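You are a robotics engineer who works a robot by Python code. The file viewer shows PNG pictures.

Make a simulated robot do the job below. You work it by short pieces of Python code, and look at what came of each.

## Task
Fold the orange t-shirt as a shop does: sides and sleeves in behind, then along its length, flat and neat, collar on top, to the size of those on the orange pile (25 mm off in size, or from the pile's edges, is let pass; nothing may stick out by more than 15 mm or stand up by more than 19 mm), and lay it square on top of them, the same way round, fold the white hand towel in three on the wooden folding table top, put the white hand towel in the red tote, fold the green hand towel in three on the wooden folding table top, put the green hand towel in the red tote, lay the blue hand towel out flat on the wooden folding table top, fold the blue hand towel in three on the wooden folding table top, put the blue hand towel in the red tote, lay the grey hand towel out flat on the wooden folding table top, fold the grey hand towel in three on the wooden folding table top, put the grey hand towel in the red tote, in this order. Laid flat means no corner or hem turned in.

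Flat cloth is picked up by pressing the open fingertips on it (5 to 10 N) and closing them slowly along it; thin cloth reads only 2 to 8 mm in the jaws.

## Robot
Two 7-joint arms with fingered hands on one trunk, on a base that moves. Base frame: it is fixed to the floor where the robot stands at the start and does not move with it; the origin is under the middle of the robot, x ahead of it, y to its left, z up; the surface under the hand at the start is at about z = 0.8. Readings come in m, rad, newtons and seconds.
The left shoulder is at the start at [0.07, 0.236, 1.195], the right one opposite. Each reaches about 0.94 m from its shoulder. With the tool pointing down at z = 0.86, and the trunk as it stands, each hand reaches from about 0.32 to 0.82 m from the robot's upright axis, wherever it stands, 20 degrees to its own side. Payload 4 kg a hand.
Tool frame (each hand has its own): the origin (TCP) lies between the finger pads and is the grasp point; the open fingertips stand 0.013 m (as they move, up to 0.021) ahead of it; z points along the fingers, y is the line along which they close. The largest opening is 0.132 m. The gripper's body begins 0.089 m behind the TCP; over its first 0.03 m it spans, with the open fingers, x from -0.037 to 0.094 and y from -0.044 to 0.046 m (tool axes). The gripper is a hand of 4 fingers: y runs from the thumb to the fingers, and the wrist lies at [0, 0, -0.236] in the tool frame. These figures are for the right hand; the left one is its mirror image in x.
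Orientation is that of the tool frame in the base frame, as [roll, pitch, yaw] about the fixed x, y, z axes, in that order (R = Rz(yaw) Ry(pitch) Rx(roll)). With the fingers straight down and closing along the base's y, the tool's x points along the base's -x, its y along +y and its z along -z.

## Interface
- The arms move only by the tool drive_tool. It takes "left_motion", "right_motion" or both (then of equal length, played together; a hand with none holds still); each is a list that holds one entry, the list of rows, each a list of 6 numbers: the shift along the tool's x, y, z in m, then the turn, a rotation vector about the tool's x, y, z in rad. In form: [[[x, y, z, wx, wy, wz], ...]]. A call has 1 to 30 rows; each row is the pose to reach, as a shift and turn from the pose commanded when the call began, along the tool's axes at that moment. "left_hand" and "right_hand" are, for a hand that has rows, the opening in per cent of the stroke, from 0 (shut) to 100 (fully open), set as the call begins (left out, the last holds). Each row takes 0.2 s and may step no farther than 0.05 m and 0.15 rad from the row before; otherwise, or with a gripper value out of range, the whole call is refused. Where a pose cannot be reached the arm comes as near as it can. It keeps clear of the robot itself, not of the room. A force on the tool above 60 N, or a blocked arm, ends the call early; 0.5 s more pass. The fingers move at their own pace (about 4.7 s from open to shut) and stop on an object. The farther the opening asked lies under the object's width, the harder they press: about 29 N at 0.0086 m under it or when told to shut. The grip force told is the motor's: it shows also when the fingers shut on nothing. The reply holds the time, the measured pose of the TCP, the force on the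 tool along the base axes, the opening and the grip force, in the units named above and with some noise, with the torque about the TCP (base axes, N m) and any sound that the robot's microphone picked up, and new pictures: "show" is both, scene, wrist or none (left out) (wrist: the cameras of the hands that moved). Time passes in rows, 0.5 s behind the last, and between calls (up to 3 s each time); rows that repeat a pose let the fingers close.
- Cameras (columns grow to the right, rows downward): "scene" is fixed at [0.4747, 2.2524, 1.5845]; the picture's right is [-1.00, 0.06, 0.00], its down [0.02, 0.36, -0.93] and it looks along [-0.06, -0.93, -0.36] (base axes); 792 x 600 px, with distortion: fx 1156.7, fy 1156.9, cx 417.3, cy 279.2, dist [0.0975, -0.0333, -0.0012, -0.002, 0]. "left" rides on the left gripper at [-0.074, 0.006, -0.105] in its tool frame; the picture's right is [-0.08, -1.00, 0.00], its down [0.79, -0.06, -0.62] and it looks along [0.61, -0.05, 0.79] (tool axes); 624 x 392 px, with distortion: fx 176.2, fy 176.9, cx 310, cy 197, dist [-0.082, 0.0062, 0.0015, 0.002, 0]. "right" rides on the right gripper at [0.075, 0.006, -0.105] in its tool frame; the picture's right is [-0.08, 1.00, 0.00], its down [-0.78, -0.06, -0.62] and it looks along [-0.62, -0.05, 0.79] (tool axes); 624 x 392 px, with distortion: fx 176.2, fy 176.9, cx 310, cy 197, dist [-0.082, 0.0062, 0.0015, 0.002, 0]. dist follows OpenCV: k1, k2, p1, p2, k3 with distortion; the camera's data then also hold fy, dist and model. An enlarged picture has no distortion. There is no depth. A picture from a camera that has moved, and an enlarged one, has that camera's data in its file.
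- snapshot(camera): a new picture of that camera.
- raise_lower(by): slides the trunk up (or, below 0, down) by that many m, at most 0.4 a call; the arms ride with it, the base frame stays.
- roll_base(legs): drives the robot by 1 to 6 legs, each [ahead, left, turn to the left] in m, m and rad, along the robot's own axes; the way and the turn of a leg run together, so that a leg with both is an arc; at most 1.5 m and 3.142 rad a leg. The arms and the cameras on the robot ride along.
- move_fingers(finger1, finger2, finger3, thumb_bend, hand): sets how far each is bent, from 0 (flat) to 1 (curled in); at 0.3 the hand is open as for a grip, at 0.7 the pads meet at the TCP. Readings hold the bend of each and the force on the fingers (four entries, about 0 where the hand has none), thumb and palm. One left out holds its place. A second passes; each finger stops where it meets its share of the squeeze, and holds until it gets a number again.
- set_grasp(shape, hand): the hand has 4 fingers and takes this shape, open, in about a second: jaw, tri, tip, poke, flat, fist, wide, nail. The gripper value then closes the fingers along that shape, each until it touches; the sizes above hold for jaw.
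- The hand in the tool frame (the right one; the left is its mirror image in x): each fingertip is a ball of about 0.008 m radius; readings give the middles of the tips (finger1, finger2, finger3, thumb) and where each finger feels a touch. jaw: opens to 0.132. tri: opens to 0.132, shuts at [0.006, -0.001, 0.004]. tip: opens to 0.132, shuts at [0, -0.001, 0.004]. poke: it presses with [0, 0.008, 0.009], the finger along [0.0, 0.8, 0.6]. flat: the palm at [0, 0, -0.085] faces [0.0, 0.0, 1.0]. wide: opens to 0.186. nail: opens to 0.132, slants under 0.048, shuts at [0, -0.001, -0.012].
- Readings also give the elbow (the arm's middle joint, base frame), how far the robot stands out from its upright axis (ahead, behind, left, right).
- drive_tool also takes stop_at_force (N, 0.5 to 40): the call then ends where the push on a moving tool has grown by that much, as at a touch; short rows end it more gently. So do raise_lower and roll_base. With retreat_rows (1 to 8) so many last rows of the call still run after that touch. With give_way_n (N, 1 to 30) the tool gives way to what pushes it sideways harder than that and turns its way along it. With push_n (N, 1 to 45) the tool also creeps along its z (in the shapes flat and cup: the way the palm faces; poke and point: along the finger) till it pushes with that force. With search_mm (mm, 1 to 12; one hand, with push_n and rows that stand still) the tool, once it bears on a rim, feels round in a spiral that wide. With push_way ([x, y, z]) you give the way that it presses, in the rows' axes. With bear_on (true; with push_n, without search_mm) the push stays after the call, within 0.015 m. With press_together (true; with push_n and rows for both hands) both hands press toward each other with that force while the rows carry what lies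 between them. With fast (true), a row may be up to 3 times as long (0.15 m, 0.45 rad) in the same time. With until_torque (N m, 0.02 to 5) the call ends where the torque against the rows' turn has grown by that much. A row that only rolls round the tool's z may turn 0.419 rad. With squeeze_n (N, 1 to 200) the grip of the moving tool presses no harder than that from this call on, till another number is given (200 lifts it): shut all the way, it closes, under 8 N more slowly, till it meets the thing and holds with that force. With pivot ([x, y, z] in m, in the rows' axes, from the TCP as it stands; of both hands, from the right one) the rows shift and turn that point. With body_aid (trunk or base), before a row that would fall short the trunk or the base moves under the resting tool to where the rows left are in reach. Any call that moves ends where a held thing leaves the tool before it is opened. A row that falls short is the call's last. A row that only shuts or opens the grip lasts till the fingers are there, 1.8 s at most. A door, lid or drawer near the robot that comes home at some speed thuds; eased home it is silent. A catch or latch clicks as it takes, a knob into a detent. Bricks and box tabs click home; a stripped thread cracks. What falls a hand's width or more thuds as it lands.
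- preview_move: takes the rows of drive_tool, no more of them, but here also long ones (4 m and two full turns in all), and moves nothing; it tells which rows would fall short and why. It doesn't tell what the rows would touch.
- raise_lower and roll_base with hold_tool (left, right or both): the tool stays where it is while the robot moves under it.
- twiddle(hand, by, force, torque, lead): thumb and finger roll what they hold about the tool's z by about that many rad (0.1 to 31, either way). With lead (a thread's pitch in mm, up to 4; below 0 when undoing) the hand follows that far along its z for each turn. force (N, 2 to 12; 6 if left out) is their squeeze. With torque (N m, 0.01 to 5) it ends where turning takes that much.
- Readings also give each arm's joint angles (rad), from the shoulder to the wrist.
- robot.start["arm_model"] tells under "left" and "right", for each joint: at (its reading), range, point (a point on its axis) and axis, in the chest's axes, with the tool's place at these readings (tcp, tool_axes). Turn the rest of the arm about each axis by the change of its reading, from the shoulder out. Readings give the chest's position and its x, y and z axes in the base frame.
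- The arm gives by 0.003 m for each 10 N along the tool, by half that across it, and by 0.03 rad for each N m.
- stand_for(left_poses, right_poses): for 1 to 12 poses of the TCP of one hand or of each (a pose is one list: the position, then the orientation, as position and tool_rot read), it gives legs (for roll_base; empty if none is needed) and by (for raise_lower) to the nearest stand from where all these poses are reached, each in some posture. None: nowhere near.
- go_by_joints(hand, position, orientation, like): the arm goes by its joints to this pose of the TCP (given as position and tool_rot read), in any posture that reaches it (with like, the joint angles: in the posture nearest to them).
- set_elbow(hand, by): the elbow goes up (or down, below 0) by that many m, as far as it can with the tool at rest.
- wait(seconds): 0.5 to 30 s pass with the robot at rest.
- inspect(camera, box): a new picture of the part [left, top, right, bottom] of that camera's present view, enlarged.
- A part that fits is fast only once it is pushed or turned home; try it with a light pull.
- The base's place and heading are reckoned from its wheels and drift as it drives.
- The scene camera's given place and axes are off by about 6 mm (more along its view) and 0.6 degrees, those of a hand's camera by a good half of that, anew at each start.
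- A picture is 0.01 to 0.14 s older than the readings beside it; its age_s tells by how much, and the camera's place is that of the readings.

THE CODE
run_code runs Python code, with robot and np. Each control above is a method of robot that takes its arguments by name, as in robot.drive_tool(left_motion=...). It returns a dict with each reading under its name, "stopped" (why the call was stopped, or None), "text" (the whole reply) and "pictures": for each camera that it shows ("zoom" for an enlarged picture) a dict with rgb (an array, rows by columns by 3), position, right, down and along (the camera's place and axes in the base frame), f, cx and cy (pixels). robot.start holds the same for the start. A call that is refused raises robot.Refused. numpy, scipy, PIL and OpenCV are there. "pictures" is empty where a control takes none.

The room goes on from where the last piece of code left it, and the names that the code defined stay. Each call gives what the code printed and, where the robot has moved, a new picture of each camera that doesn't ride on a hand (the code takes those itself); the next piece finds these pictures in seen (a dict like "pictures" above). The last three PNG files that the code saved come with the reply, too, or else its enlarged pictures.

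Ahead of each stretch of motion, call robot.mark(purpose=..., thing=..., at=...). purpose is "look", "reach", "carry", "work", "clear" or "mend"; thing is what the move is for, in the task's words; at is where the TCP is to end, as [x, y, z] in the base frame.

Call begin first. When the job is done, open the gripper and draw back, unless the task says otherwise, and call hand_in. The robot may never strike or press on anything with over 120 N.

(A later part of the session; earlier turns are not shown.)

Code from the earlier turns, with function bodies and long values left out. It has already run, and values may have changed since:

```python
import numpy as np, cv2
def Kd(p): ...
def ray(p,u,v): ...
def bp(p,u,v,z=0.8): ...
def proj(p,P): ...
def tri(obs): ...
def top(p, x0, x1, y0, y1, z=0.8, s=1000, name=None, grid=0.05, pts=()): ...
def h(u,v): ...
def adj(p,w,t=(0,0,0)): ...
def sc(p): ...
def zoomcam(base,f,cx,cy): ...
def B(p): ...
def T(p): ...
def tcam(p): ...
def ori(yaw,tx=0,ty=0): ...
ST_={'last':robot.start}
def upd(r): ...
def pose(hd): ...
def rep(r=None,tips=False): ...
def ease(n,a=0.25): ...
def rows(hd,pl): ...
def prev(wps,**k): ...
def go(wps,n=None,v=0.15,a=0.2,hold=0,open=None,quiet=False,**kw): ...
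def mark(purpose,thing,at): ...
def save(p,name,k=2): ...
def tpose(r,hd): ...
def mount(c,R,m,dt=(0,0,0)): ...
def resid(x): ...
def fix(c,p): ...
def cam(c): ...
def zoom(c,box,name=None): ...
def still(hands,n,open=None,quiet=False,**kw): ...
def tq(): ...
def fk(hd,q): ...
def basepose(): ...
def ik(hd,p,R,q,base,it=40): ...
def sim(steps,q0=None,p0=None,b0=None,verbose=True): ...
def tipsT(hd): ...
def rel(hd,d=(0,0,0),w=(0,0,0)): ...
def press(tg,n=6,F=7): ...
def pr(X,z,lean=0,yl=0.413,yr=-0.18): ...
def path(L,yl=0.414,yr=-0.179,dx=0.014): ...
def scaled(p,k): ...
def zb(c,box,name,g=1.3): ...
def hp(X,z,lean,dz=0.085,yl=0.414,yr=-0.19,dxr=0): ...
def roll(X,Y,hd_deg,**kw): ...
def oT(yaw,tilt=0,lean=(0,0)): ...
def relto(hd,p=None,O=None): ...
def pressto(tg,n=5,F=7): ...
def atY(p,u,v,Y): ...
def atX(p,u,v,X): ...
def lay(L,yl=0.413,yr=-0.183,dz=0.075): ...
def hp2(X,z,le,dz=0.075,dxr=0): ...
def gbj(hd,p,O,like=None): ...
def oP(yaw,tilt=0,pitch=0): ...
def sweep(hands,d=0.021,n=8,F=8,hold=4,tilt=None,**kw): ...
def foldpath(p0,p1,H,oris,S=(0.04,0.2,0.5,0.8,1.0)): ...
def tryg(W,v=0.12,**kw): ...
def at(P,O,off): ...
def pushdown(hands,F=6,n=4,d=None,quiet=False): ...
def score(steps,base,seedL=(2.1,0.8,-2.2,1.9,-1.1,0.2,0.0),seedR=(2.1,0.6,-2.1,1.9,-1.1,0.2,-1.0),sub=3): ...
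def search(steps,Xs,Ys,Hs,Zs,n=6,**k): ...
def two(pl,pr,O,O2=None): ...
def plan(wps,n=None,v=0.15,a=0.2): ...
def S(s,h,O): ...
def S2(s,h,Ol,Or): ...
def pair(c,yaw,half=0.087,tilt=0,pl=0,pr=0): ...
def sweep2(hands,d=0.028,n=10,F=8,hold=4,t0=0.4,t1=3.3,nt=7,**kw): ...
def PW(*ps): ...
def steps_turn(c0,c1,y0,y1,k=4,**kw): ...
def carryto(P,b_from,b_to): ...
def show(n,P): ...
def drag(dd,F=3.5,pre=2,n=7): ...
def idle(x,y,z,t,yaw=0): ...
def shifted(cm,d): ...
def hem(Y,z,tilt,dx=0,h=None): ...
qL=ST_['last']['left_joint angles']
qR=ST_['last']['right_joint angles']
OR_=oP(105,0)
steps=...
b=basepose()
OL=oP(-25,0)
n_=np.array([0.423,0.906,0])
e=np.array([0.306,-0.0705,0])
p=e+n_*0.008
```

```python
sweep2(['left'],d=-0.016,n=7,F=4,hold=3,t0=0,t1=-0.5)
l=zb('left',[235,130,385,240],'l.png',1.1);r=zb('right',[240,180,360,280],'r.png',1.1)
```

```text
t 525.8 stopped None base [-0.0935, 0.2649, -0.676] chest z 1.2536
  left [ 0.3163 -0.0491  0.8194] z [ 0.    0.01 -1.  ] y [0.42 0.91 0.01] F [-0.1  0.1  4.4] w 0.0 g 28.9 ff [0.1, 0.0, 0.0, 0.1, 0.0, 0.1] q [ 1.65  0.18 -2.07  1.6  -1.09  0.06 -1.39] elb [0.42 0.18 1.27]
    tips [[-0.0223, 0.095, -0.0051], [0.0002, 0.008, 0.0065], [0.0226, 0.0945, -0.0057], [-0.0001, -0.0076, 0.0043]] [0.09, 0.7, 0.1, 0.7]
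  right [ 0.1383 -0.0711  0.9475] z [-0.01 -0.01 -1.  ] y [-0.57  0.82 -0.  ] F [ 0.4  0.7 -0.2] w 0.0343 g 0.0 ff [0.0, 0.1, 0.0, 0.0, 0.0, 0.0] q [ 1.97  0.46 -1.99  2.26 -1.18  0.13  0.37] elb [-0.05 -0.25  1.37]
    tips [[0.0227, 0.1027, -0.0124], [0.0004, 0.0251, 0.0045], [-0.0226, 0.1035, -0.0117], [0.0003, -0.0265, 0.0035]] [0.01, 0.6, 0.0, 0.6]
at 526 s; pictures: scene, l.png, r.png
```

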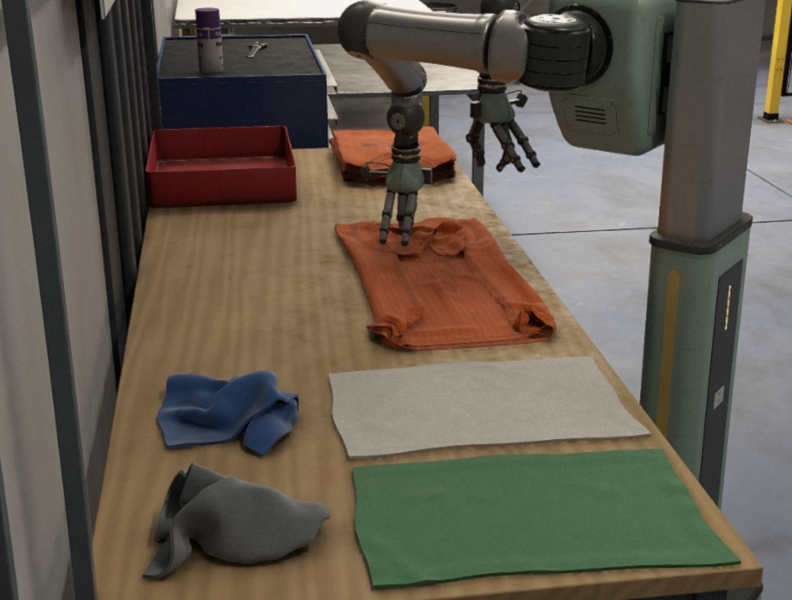

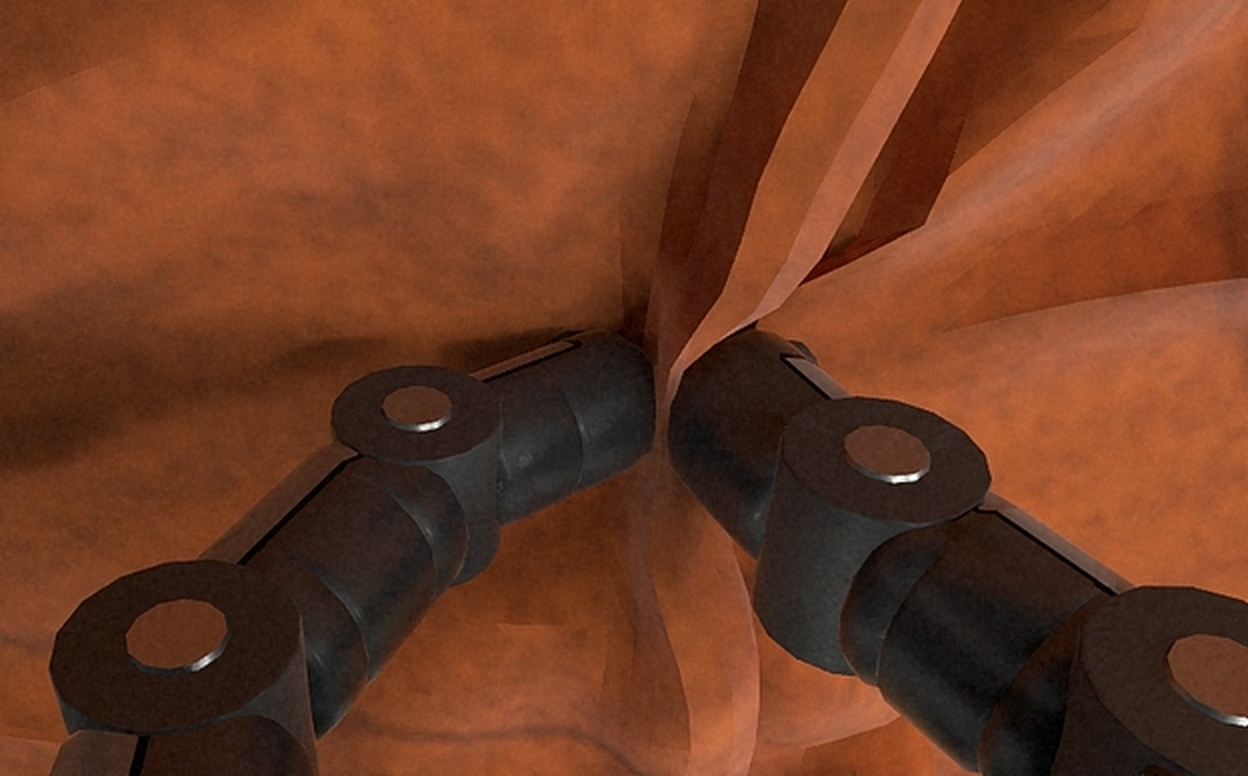

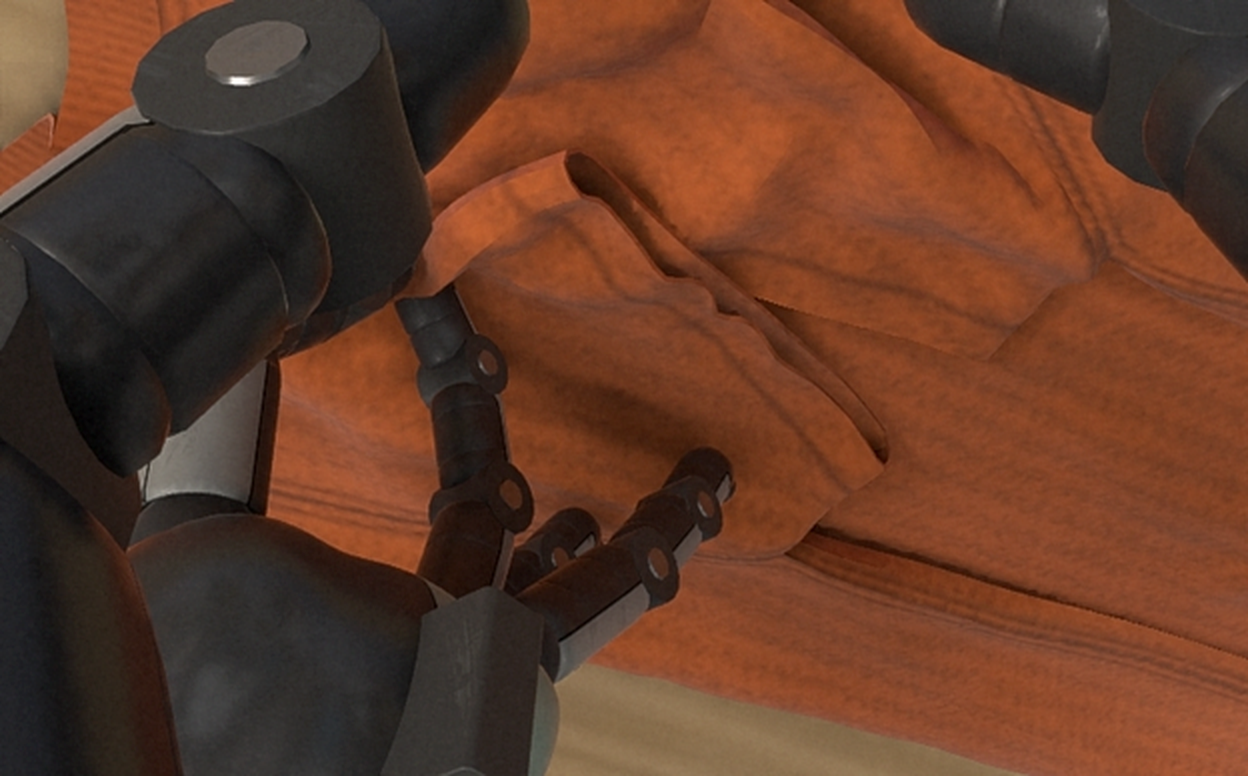

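```python
tryg({'left':[((0.32,-0.05,0.835),OL),((0.328,-0.052,0.852),OL)]},v=0.06)
l=zb('left',[200,100,440,260],'l.png',1.1);r=zb('right',[200,140,380,290],'r.png',1.1);s=zb('scene',[325,190,505,280],'s.png',1.3)
```

```text
t 527.2 stopped None base [-0.0934, 0.2649, -0.676] chest z 1.2536
  left [ 0.3283 -0.0523  0.8515] z [ 0.  0. -1.] y [0.42 0.91 0.  ] F [-0.1  0.2  0.4] w 0.0 g 29.1 ff [0.0, 0.0, 0.0, 0.0, 0.0, 0.0] q [ 1.7   0.21 -2.05  1.63 -1.12  0.1  -1.4 ] elb [0.43 0.19 1.29]
  right [ 0.1385 -0.0712  0.9476] z [-0.01 -0.01 -1.  ] y [-0.57  0.82 -0.  ] F [ 0.3  0.6 -0.1] w 0.0343 g 0.0 ff [0.0, 0.0, 0.1, 0.1, 0.0, 0.1] q [ 1.97  0.46 -1.99  2.26 -1.18  0.13  0.37] elb [-0.05 -0.25  1.37]
at 527 s; pictures: scene, l.png, r.png, s.png
```

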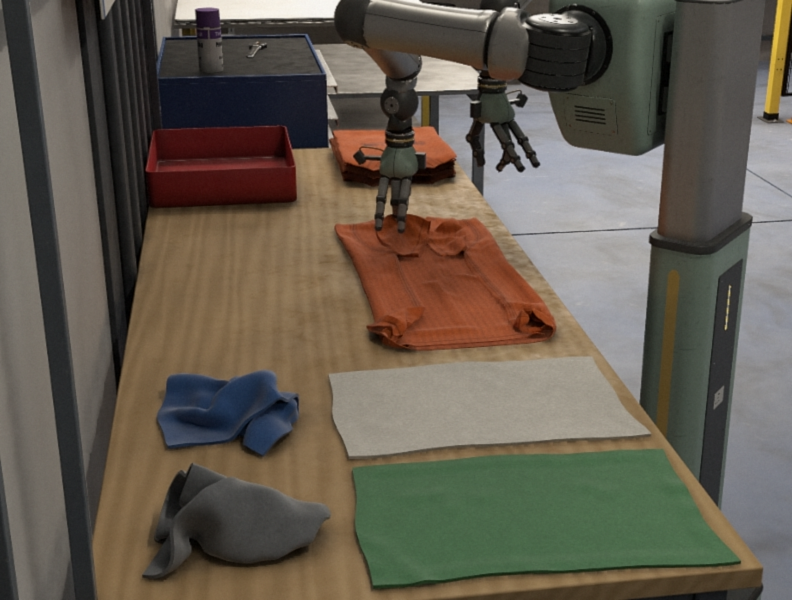

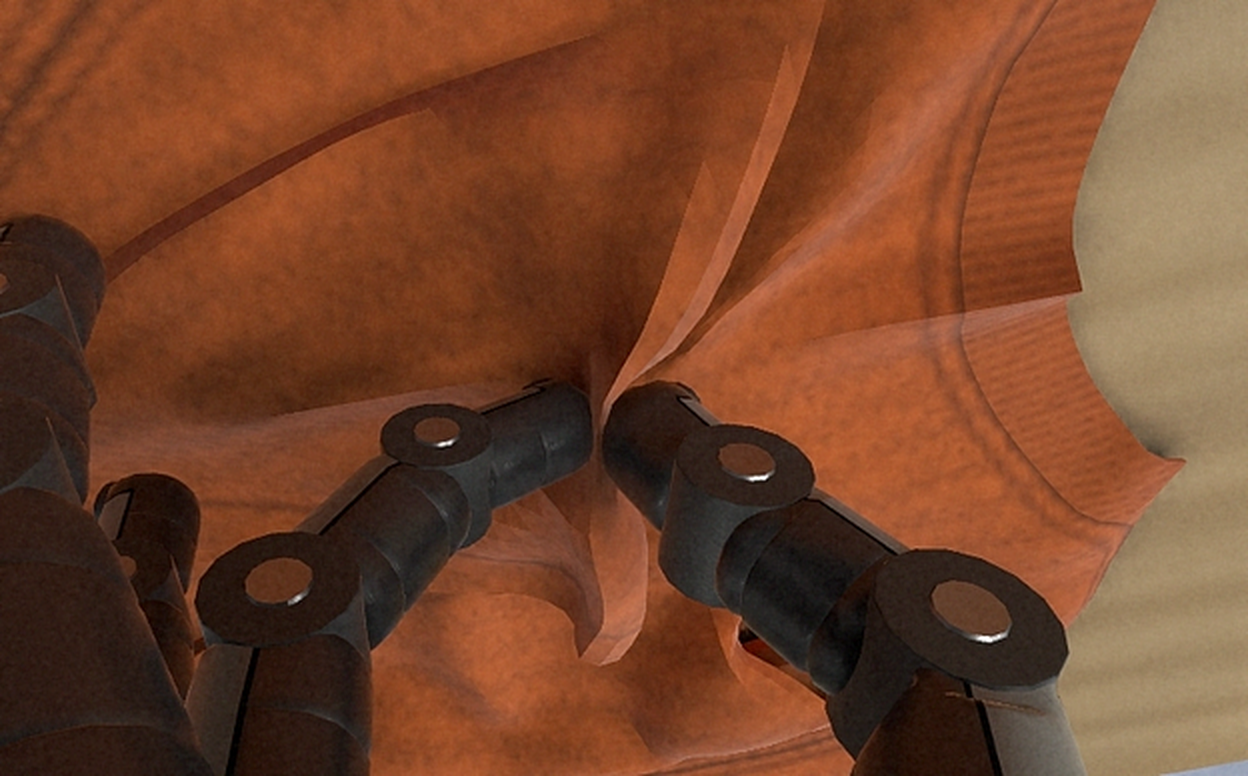

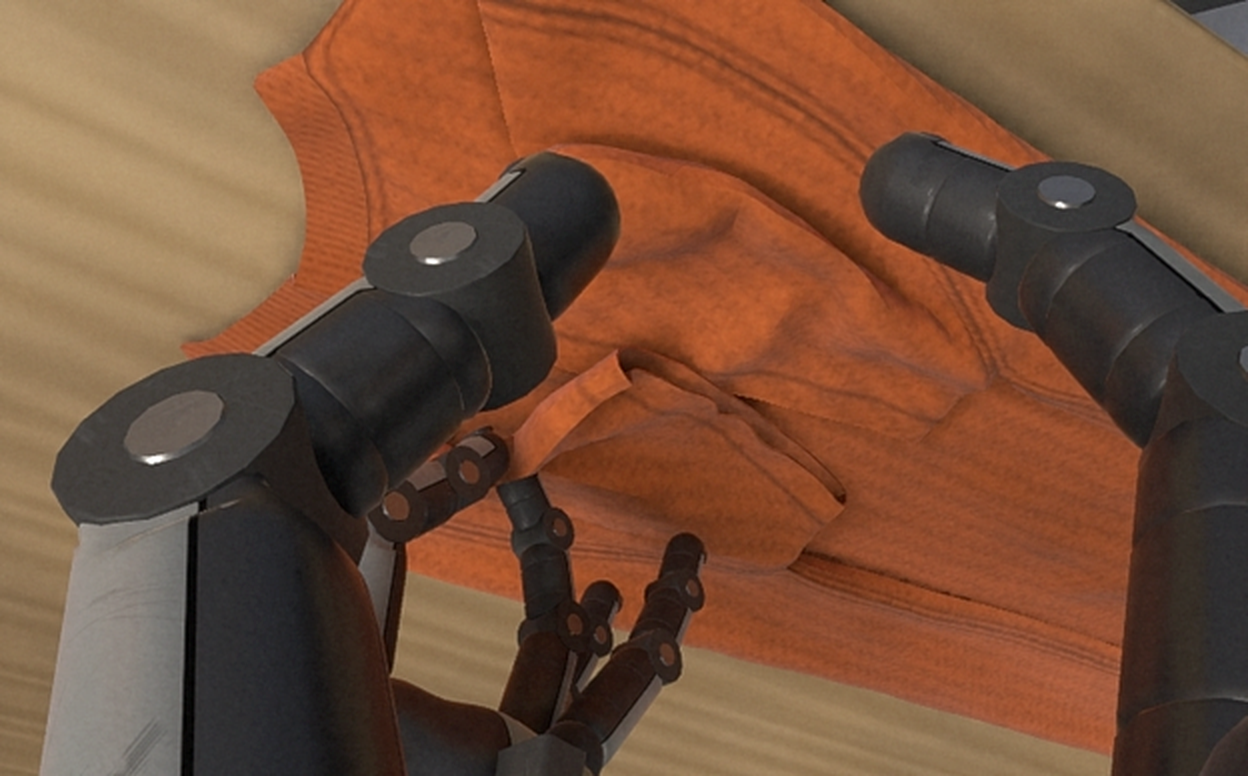

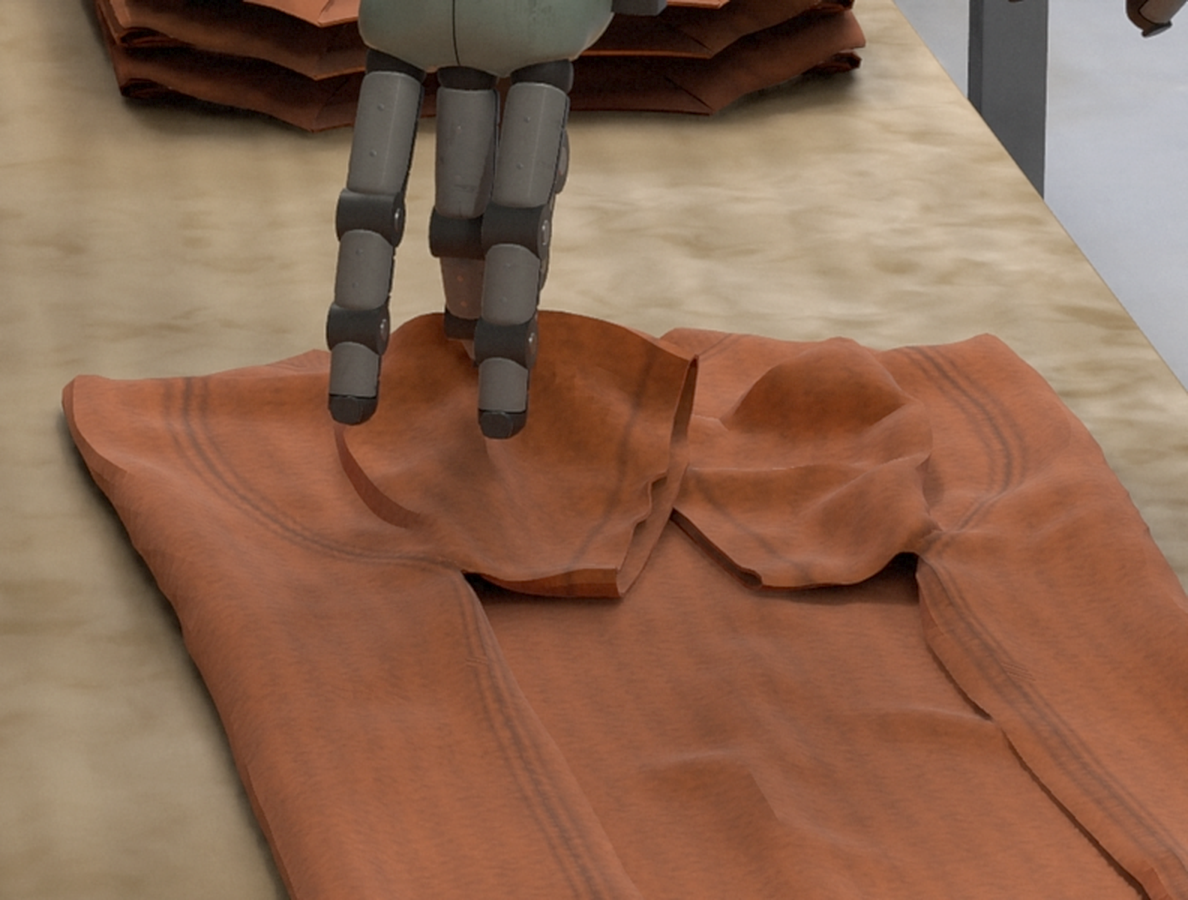

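```python
OR_=oP(96,0)
mark('mend','orange t-shirt',(0.265,0.02,0.875))
tryg({'left':[((0.36,-0.05,0.885),OL),((0.405,-0.045,0.905),OL)],'right':[((0.19,-0.03,0.93),oP(70)),((0.262,0.018,0.875),OR_)]},v=0.13)
r=zb('right',[200,100,440,260],'r.png',1.1);s=zb('scene',[325,170,505,280],'s.png',1.3)
top(zoom('right',[130,0,500,250]),0.12,0.42,-0.18,0.18,0.81,2800,'tr.png',0.02)
```

```text
t 531.5 stopped None base [-0.0934, 0.2649, -0.676] chest z 1.254
  left [ 0.4047 -0.0446  0.9046] z [-0.  0. -1.] y [0.42 0.91 0.  ] F [-0.2  0.2  0.6] w 0.0 g 29.0 ff [0.1, 0.1, 0.1, 0.0, 0.0, 0.0] q [ 1.81  0.32 -2.05  1.56 -1.17  0.23 -1.57] elb [0.44 0.22 1.32]
  right [0.2627 0.0176 0.875 ] z [ 0. -0. -1.] y [-0.99 -0.1  -0.  ] F [-0.1  0.5  0.1] w 0.0343 g 0.1 ff [0.0, 0.0, 0.0, 0.0, 0.0, 0.0] q [ 1.83 -0.01 -2.06  1.83 -1.04  0.12 -0.63] elb [ 0.09 -0.16  1.33]
at 532 s; pictures: scene, r.png, s.png, tr.png
```

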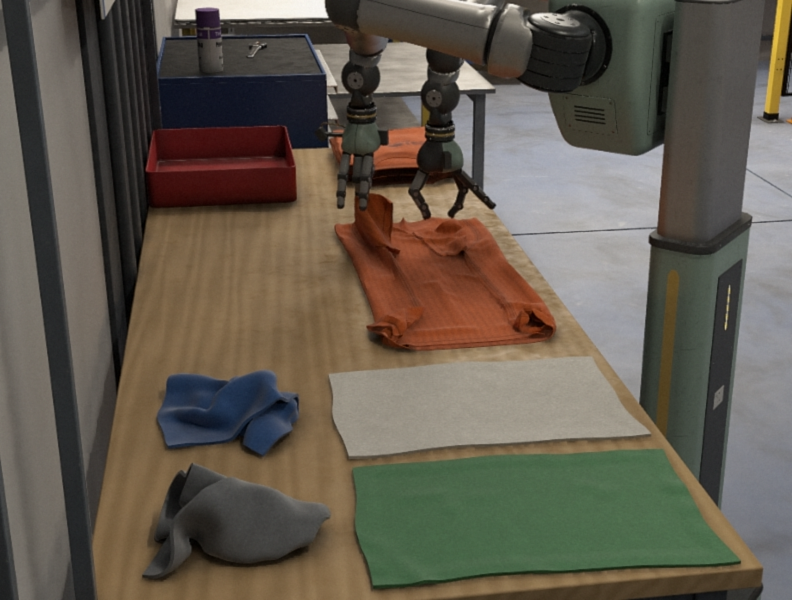

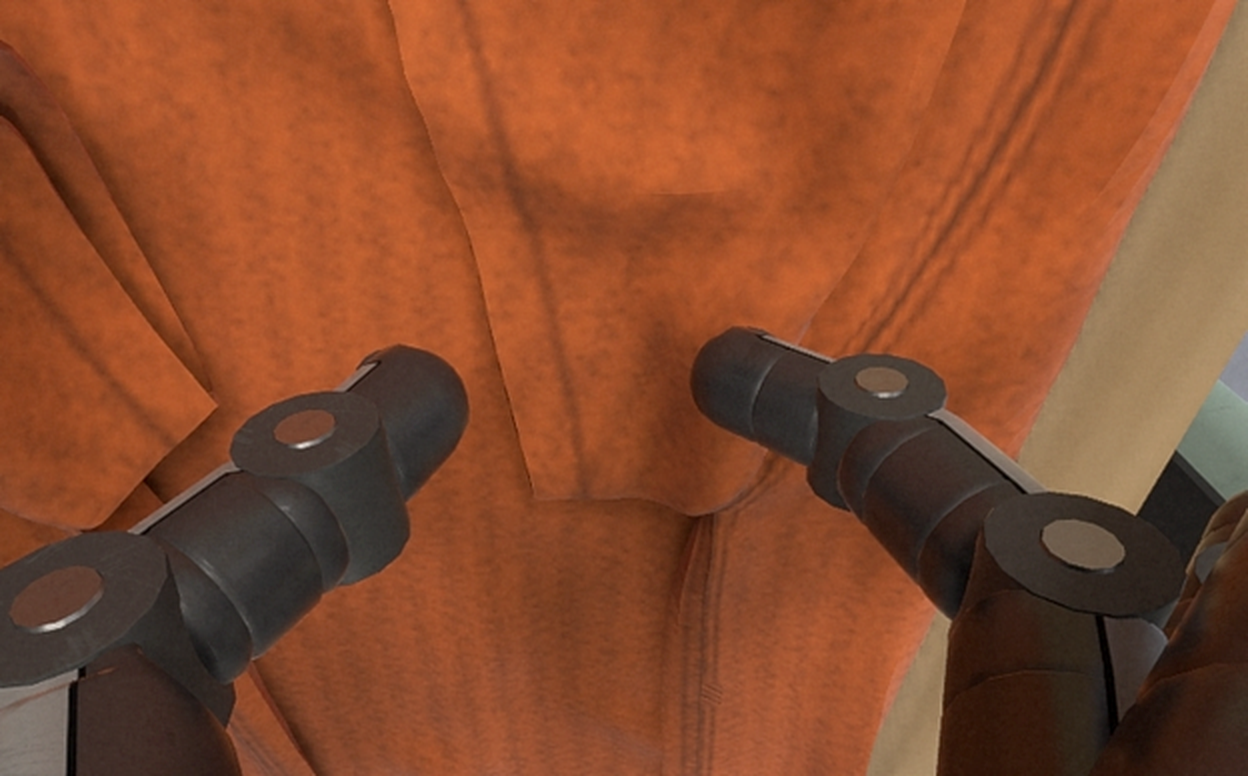

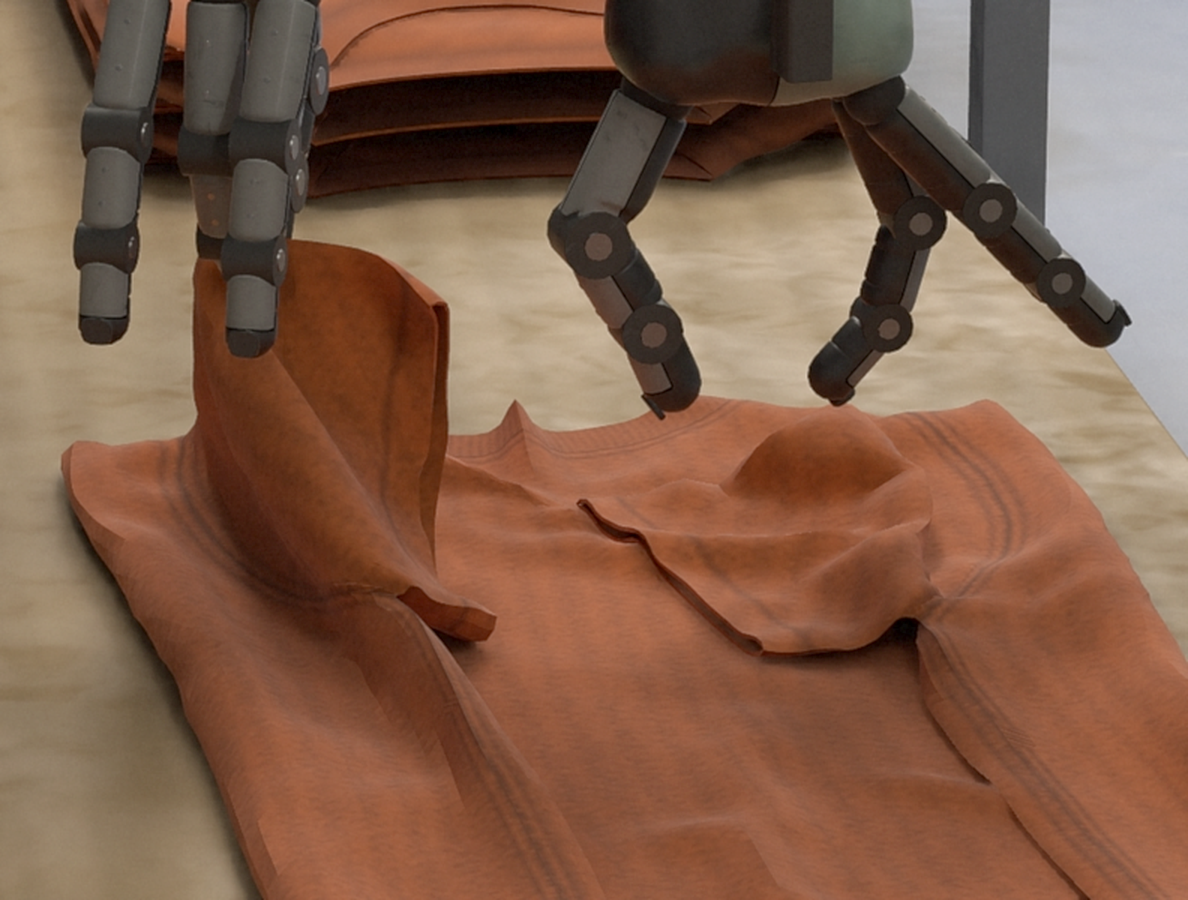

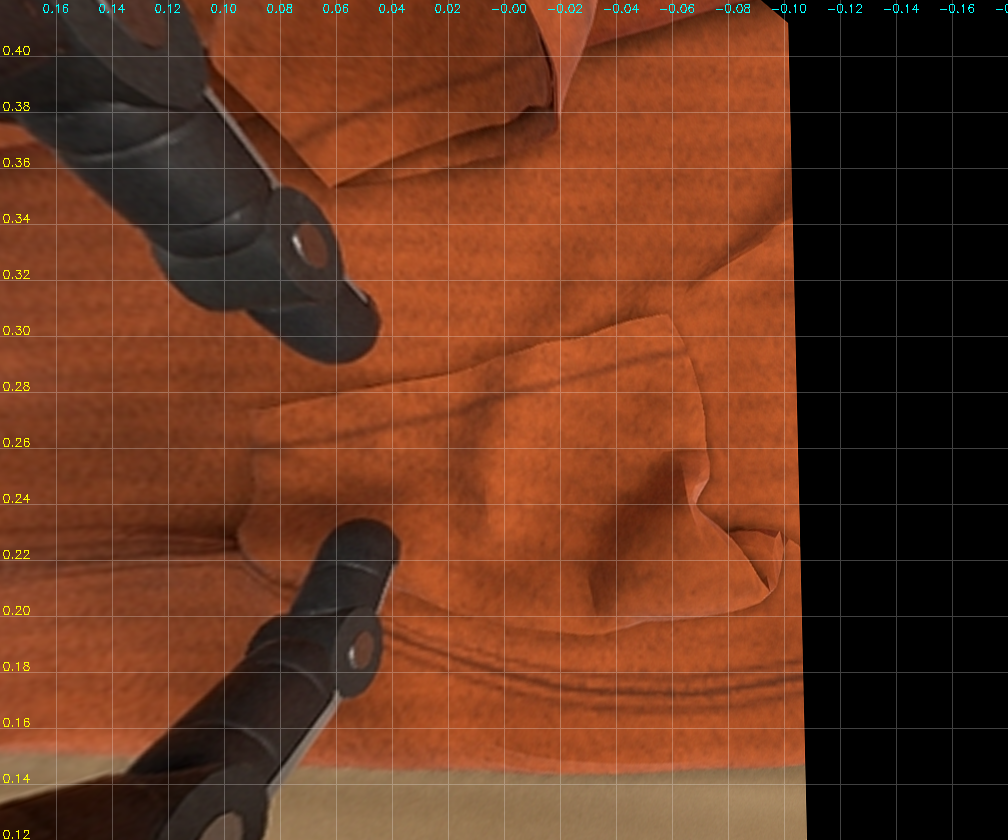

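```python
OR_=oP(103,1.2);p=np.array([0.2865,-0.007,0])
mark('mend','orange t-shirt',(p[0],p[1],0.818))
tryg({'right':[(p+[-0.003,0.003,0.85],OR_),(p+[0,0,0.824],OR_)]},v=0.1,quiet=True)
pressto({'right':(None,OR_)},n=6,F=5)
print(tipsT('right').round(4))
r=zb('right',[235,130,385,240],'r0.png',1.1);s=zb('scene',[385,195,485,265],'s.png',1.3)
```

```text
t 534.1 stopped None base [-0.0934, 0.2649, -0.676] chest z 1.2537
  left [ 0.4046 -0.0444  0.9047] z [-0.  0. -1.] y [0.42 0.91 0.  ] F [0.  0.2 0.6] w 0.0 g 28.4 ff [0.0, 0.1, 0.0, 0.0, 0.1, 0.1] q [ 1.81  0.32 -2.05  1.56 -1.17  0.23 -1.57] elb [0.44 0.22 1.32]
  right [ 0.2861 -0.0067  0.8164] z [ 0.02  0.01 -1.  ] y [-0.97 -0.23 -0.02] F [0.2 0.6 2.5] w 0.0345 g 0.0 ff [0.1, 0.0, 0.0, 0.0, 0.0, 0.0] q [ 1.74 -0.04 -2.18  1.67 -0.92  0.09 -0.87] elb [ 0.1  -0.15  1.29]
   left tool torque [ 0.02 -0.03 -0.01] tool F [ 0.1  0.2 -0.6]
   right tool torque [-0.09  0.08  0.01] tool F [-0.5 -0.3 -2.5]
[[ 0.191  -0.0522  0.8266]
 [ 0.2618 -0.0128  0.8114]
 [ 0.18   -0.0083  0.8261]
 [ 0.312  -0.001   0.8134]]
at 534 s; pictures: scene, r0.png, s.png
```

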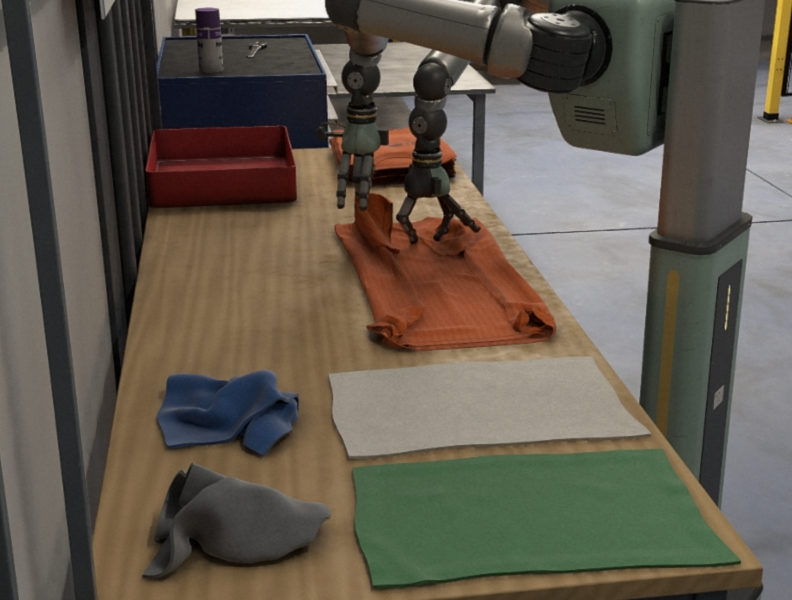

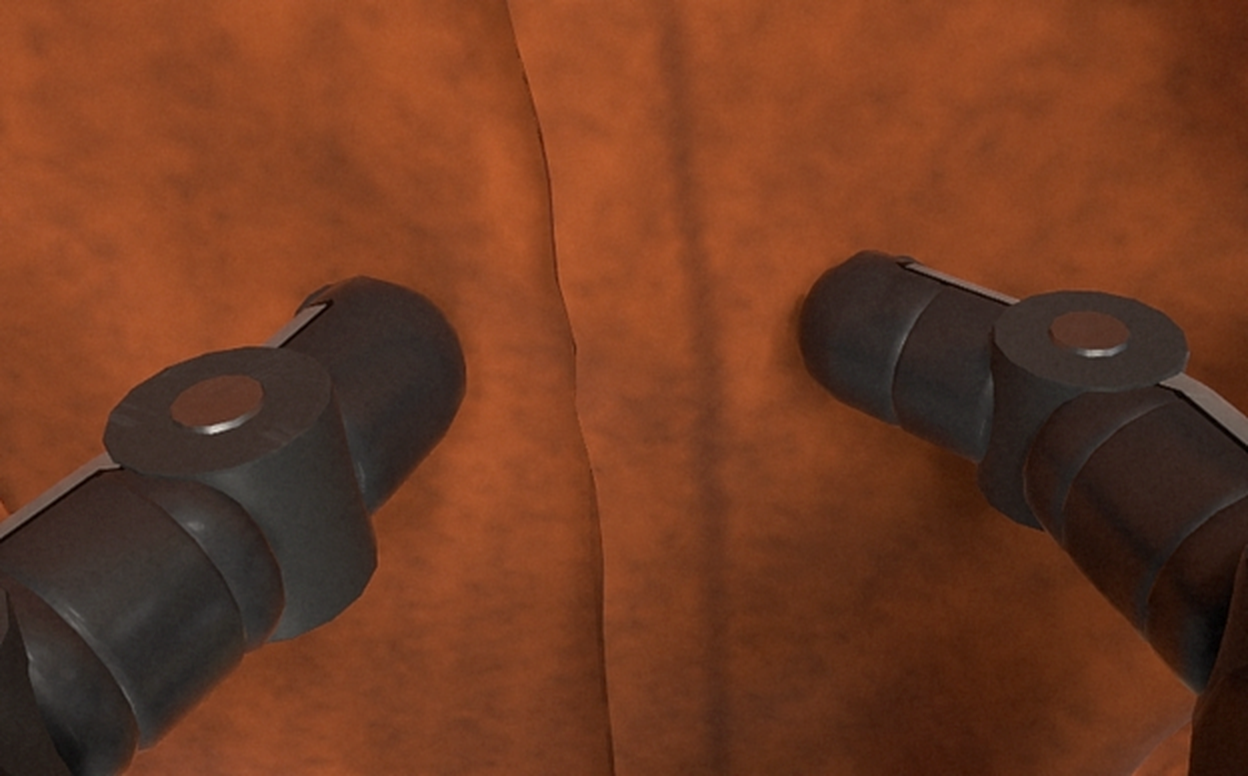

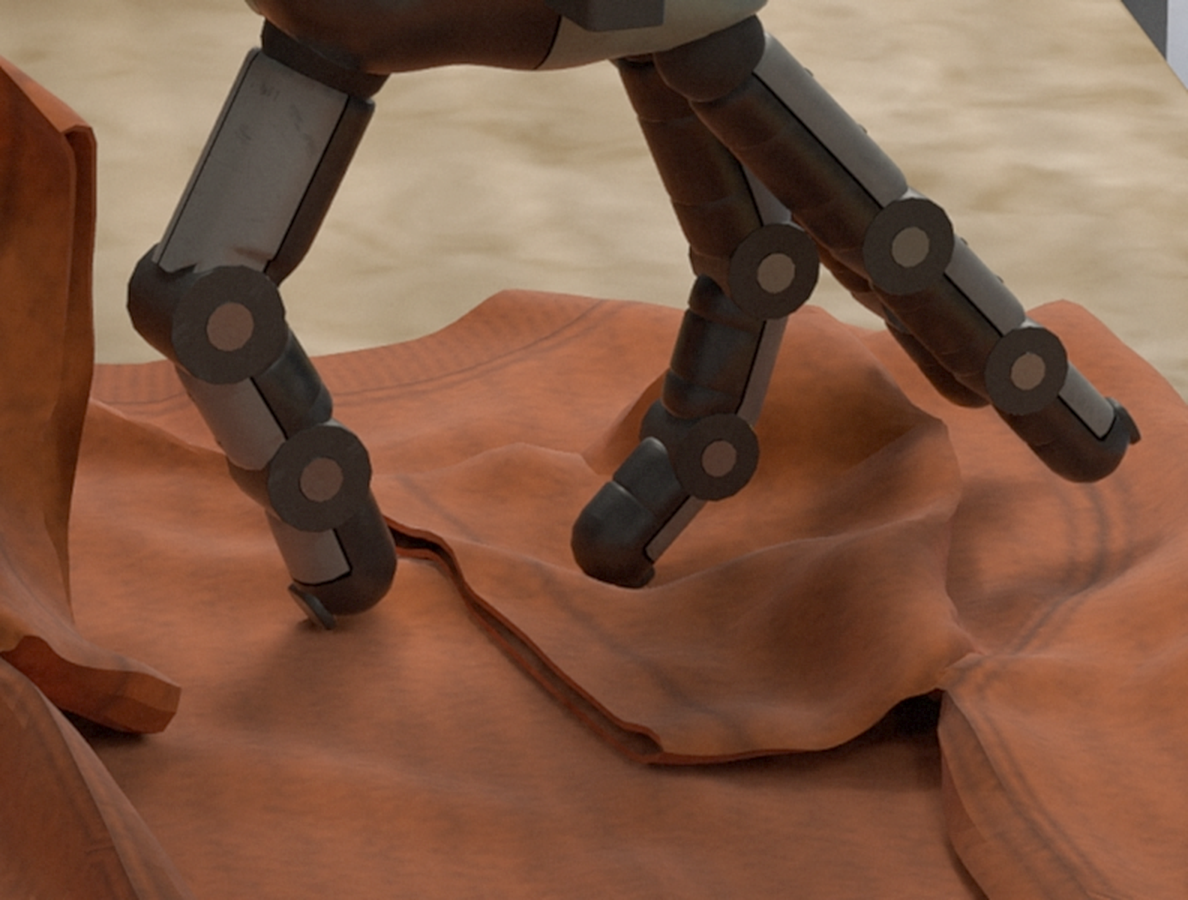

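```python
sweep2(['right'],d=-0.016,n=7,F=4,hold=3,t0=1.6,t1=1.6)
r=zb('right',[235,130,385,240],'r0.png',1.1);s=zb('scene',[385,195,485,265],'s.png',1.3)
```

```text
t 536.6 stopped None base [-0.0934, 0.2649, -0.676] chest z 1.2536
  left [ 0.4046 -0.0445  0.9046] z [-0.  0. -1.] y [0.42 0.91 0.  ] F [0.  0.2 0.7] w 0.0 g 28.6 ff [0.0, 0.0, 0.0, 0.0, 0.0, 0.0] q [ 1.81  0.32 -2.05  1.56 -1.17  0.23 -1.57] elb [0.44 0.22 1.32]
    tips [[-0.023, 0.0774, 0.0043], [0.0002, 0.008, 0.0065], [0.0225, 0.0773, 0.0038], [-0.0001, -0.0076, 0.0043]] [0.27, 0.7, 0.27, 0.7]
  right [ 0.2703 -0.0102  0.8157] z [ 0.05  0.01 -1.  ] y [-0.97 -0.23 -0.05] F [0.4 0.4 3. ] w 0.0002 g 29.0 ff [0.0, 0.1, 0.0, 0.0, 0.0, 0.0] q [ 1.74  0.01 -2.19  1.75 -0.9   0.03 -0.86] elb [ 0.08 -0.17  1.3 ]
    tips [[0.0233, 0.095, -0.0059], [0.0, 0.0082, 0.0048], [-0.0234, 0.0948, -0.006], [-0.0001, -0.0101, 0.0042]] [0.08, 0.7, 0.09, 0.7]
at 537 s; pictures: scene, r0.png, s.png
```

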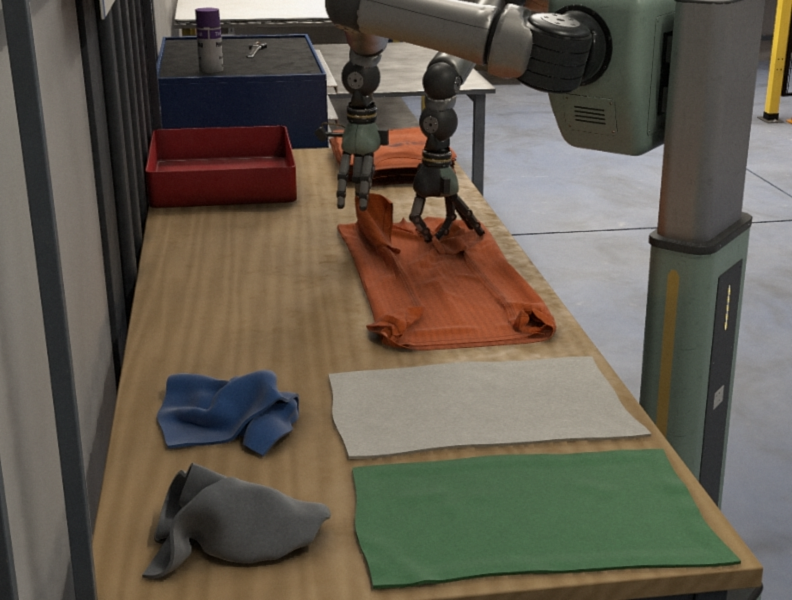

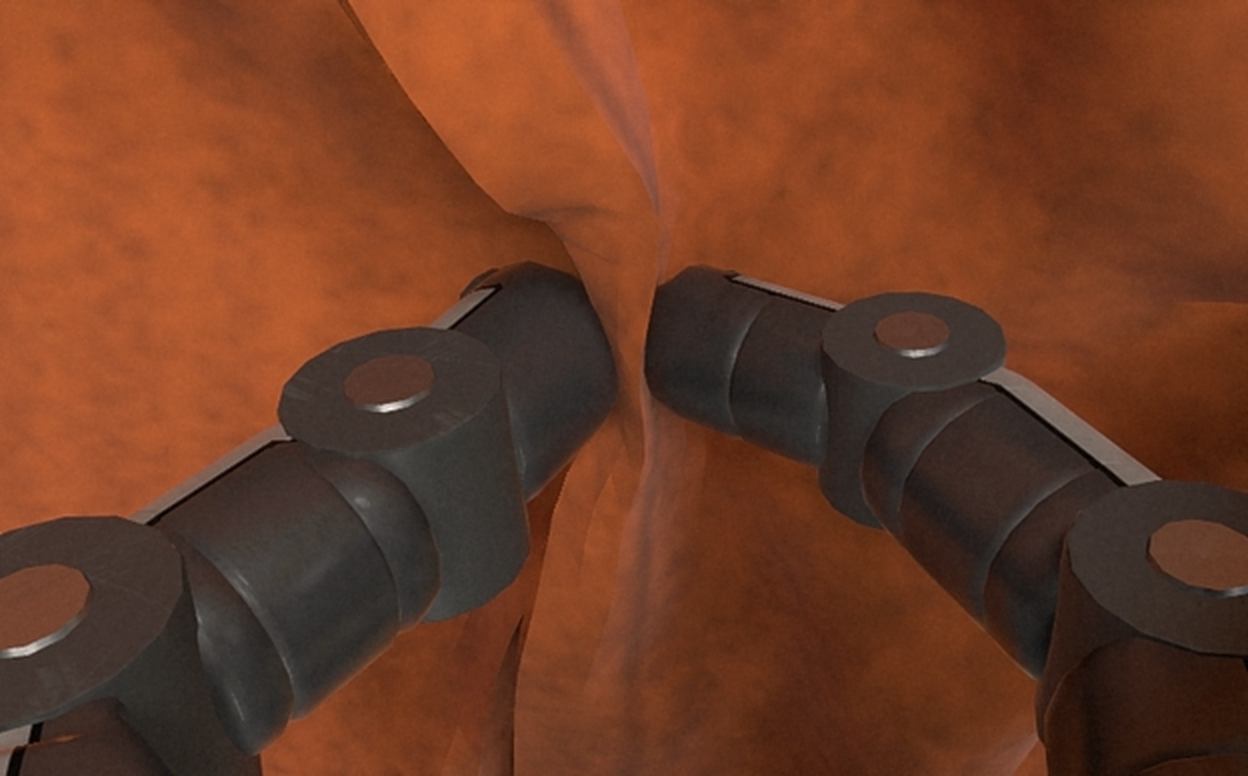

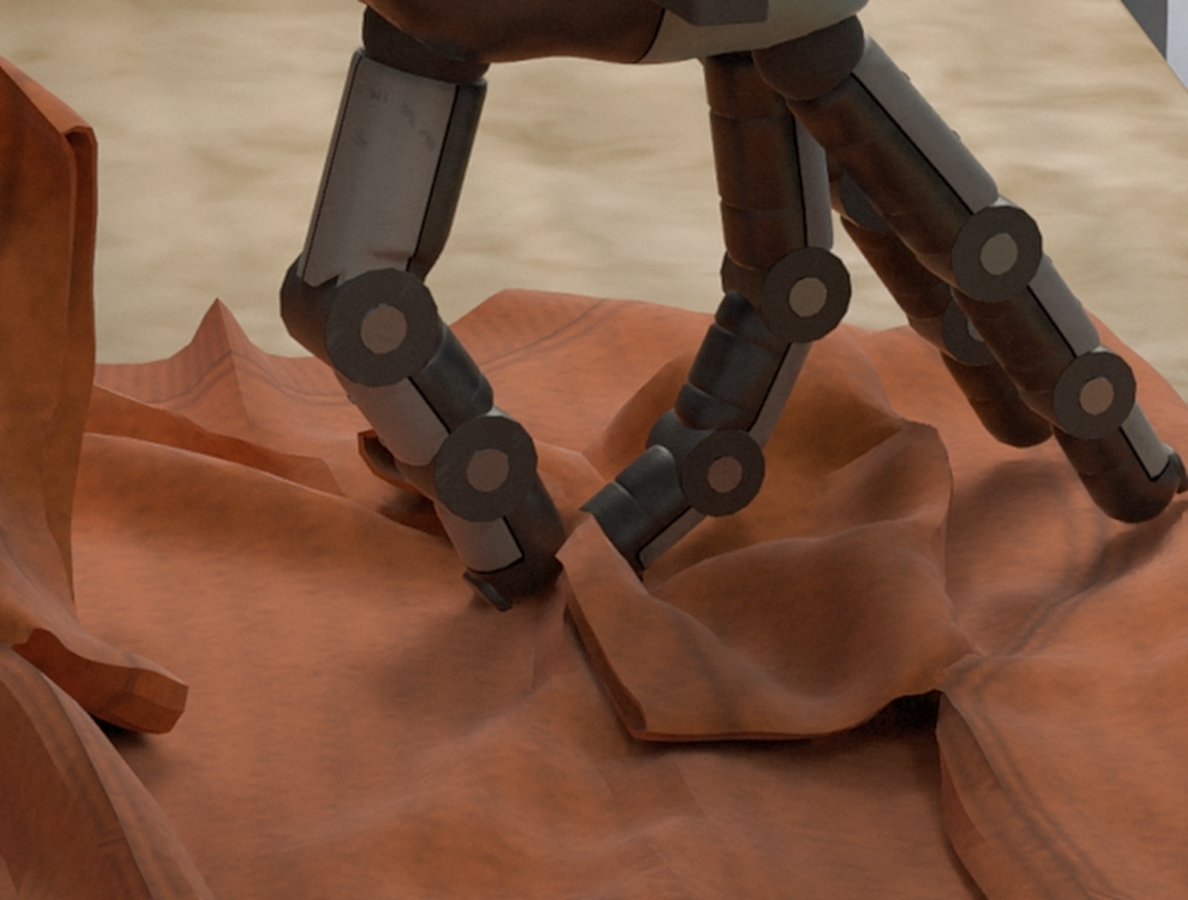

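```python
OR_=oP(103,0)
tryg({'right':[((0.268,-0.01,0.835),OR_),((0.26,-0.008,0.86),OR_)]},v=0.07)
r=zb('right',[200,100,440,260],'r.png',1.1);s=zb('scene',[325,170,505,280],'s.png',1.3)
```

```text
t 537.9 stopped None base [-0.0935, 0.2649, -0.676] chest z 1.2536
  left [ 0.4048 -0.0446  0.9047] z [-0.  0. -1.] y [0.42 0.91 0.  ] F [0.  0.  0.6] w 0.0 g 28.9 ff [0.0, 0.0, 0.0, 0.0, 0.1, 0.1] q [ 1.81  0.32 -2.05  1.56 -1.17  0.23 -1.57] elb [0.44 0.22 1.32]
  right [ 0.2603 -0.0083  0.8594] z [-0. -0. -1.] y [-0.98 -0.22  0.  ] F [ 0.3  0.2 -0.8] w 0.0002 g 28.6 ff [0.0, 0.1, 0.1, 0.0, 0.0, 0.0] q [ 1.83  0.02 -2.12  1.81 -0.99  0.12 -0.8 ] elb [ 0.08 -0.17  1.32]
at 538 s; pictures: scene, r.png, s.png
```

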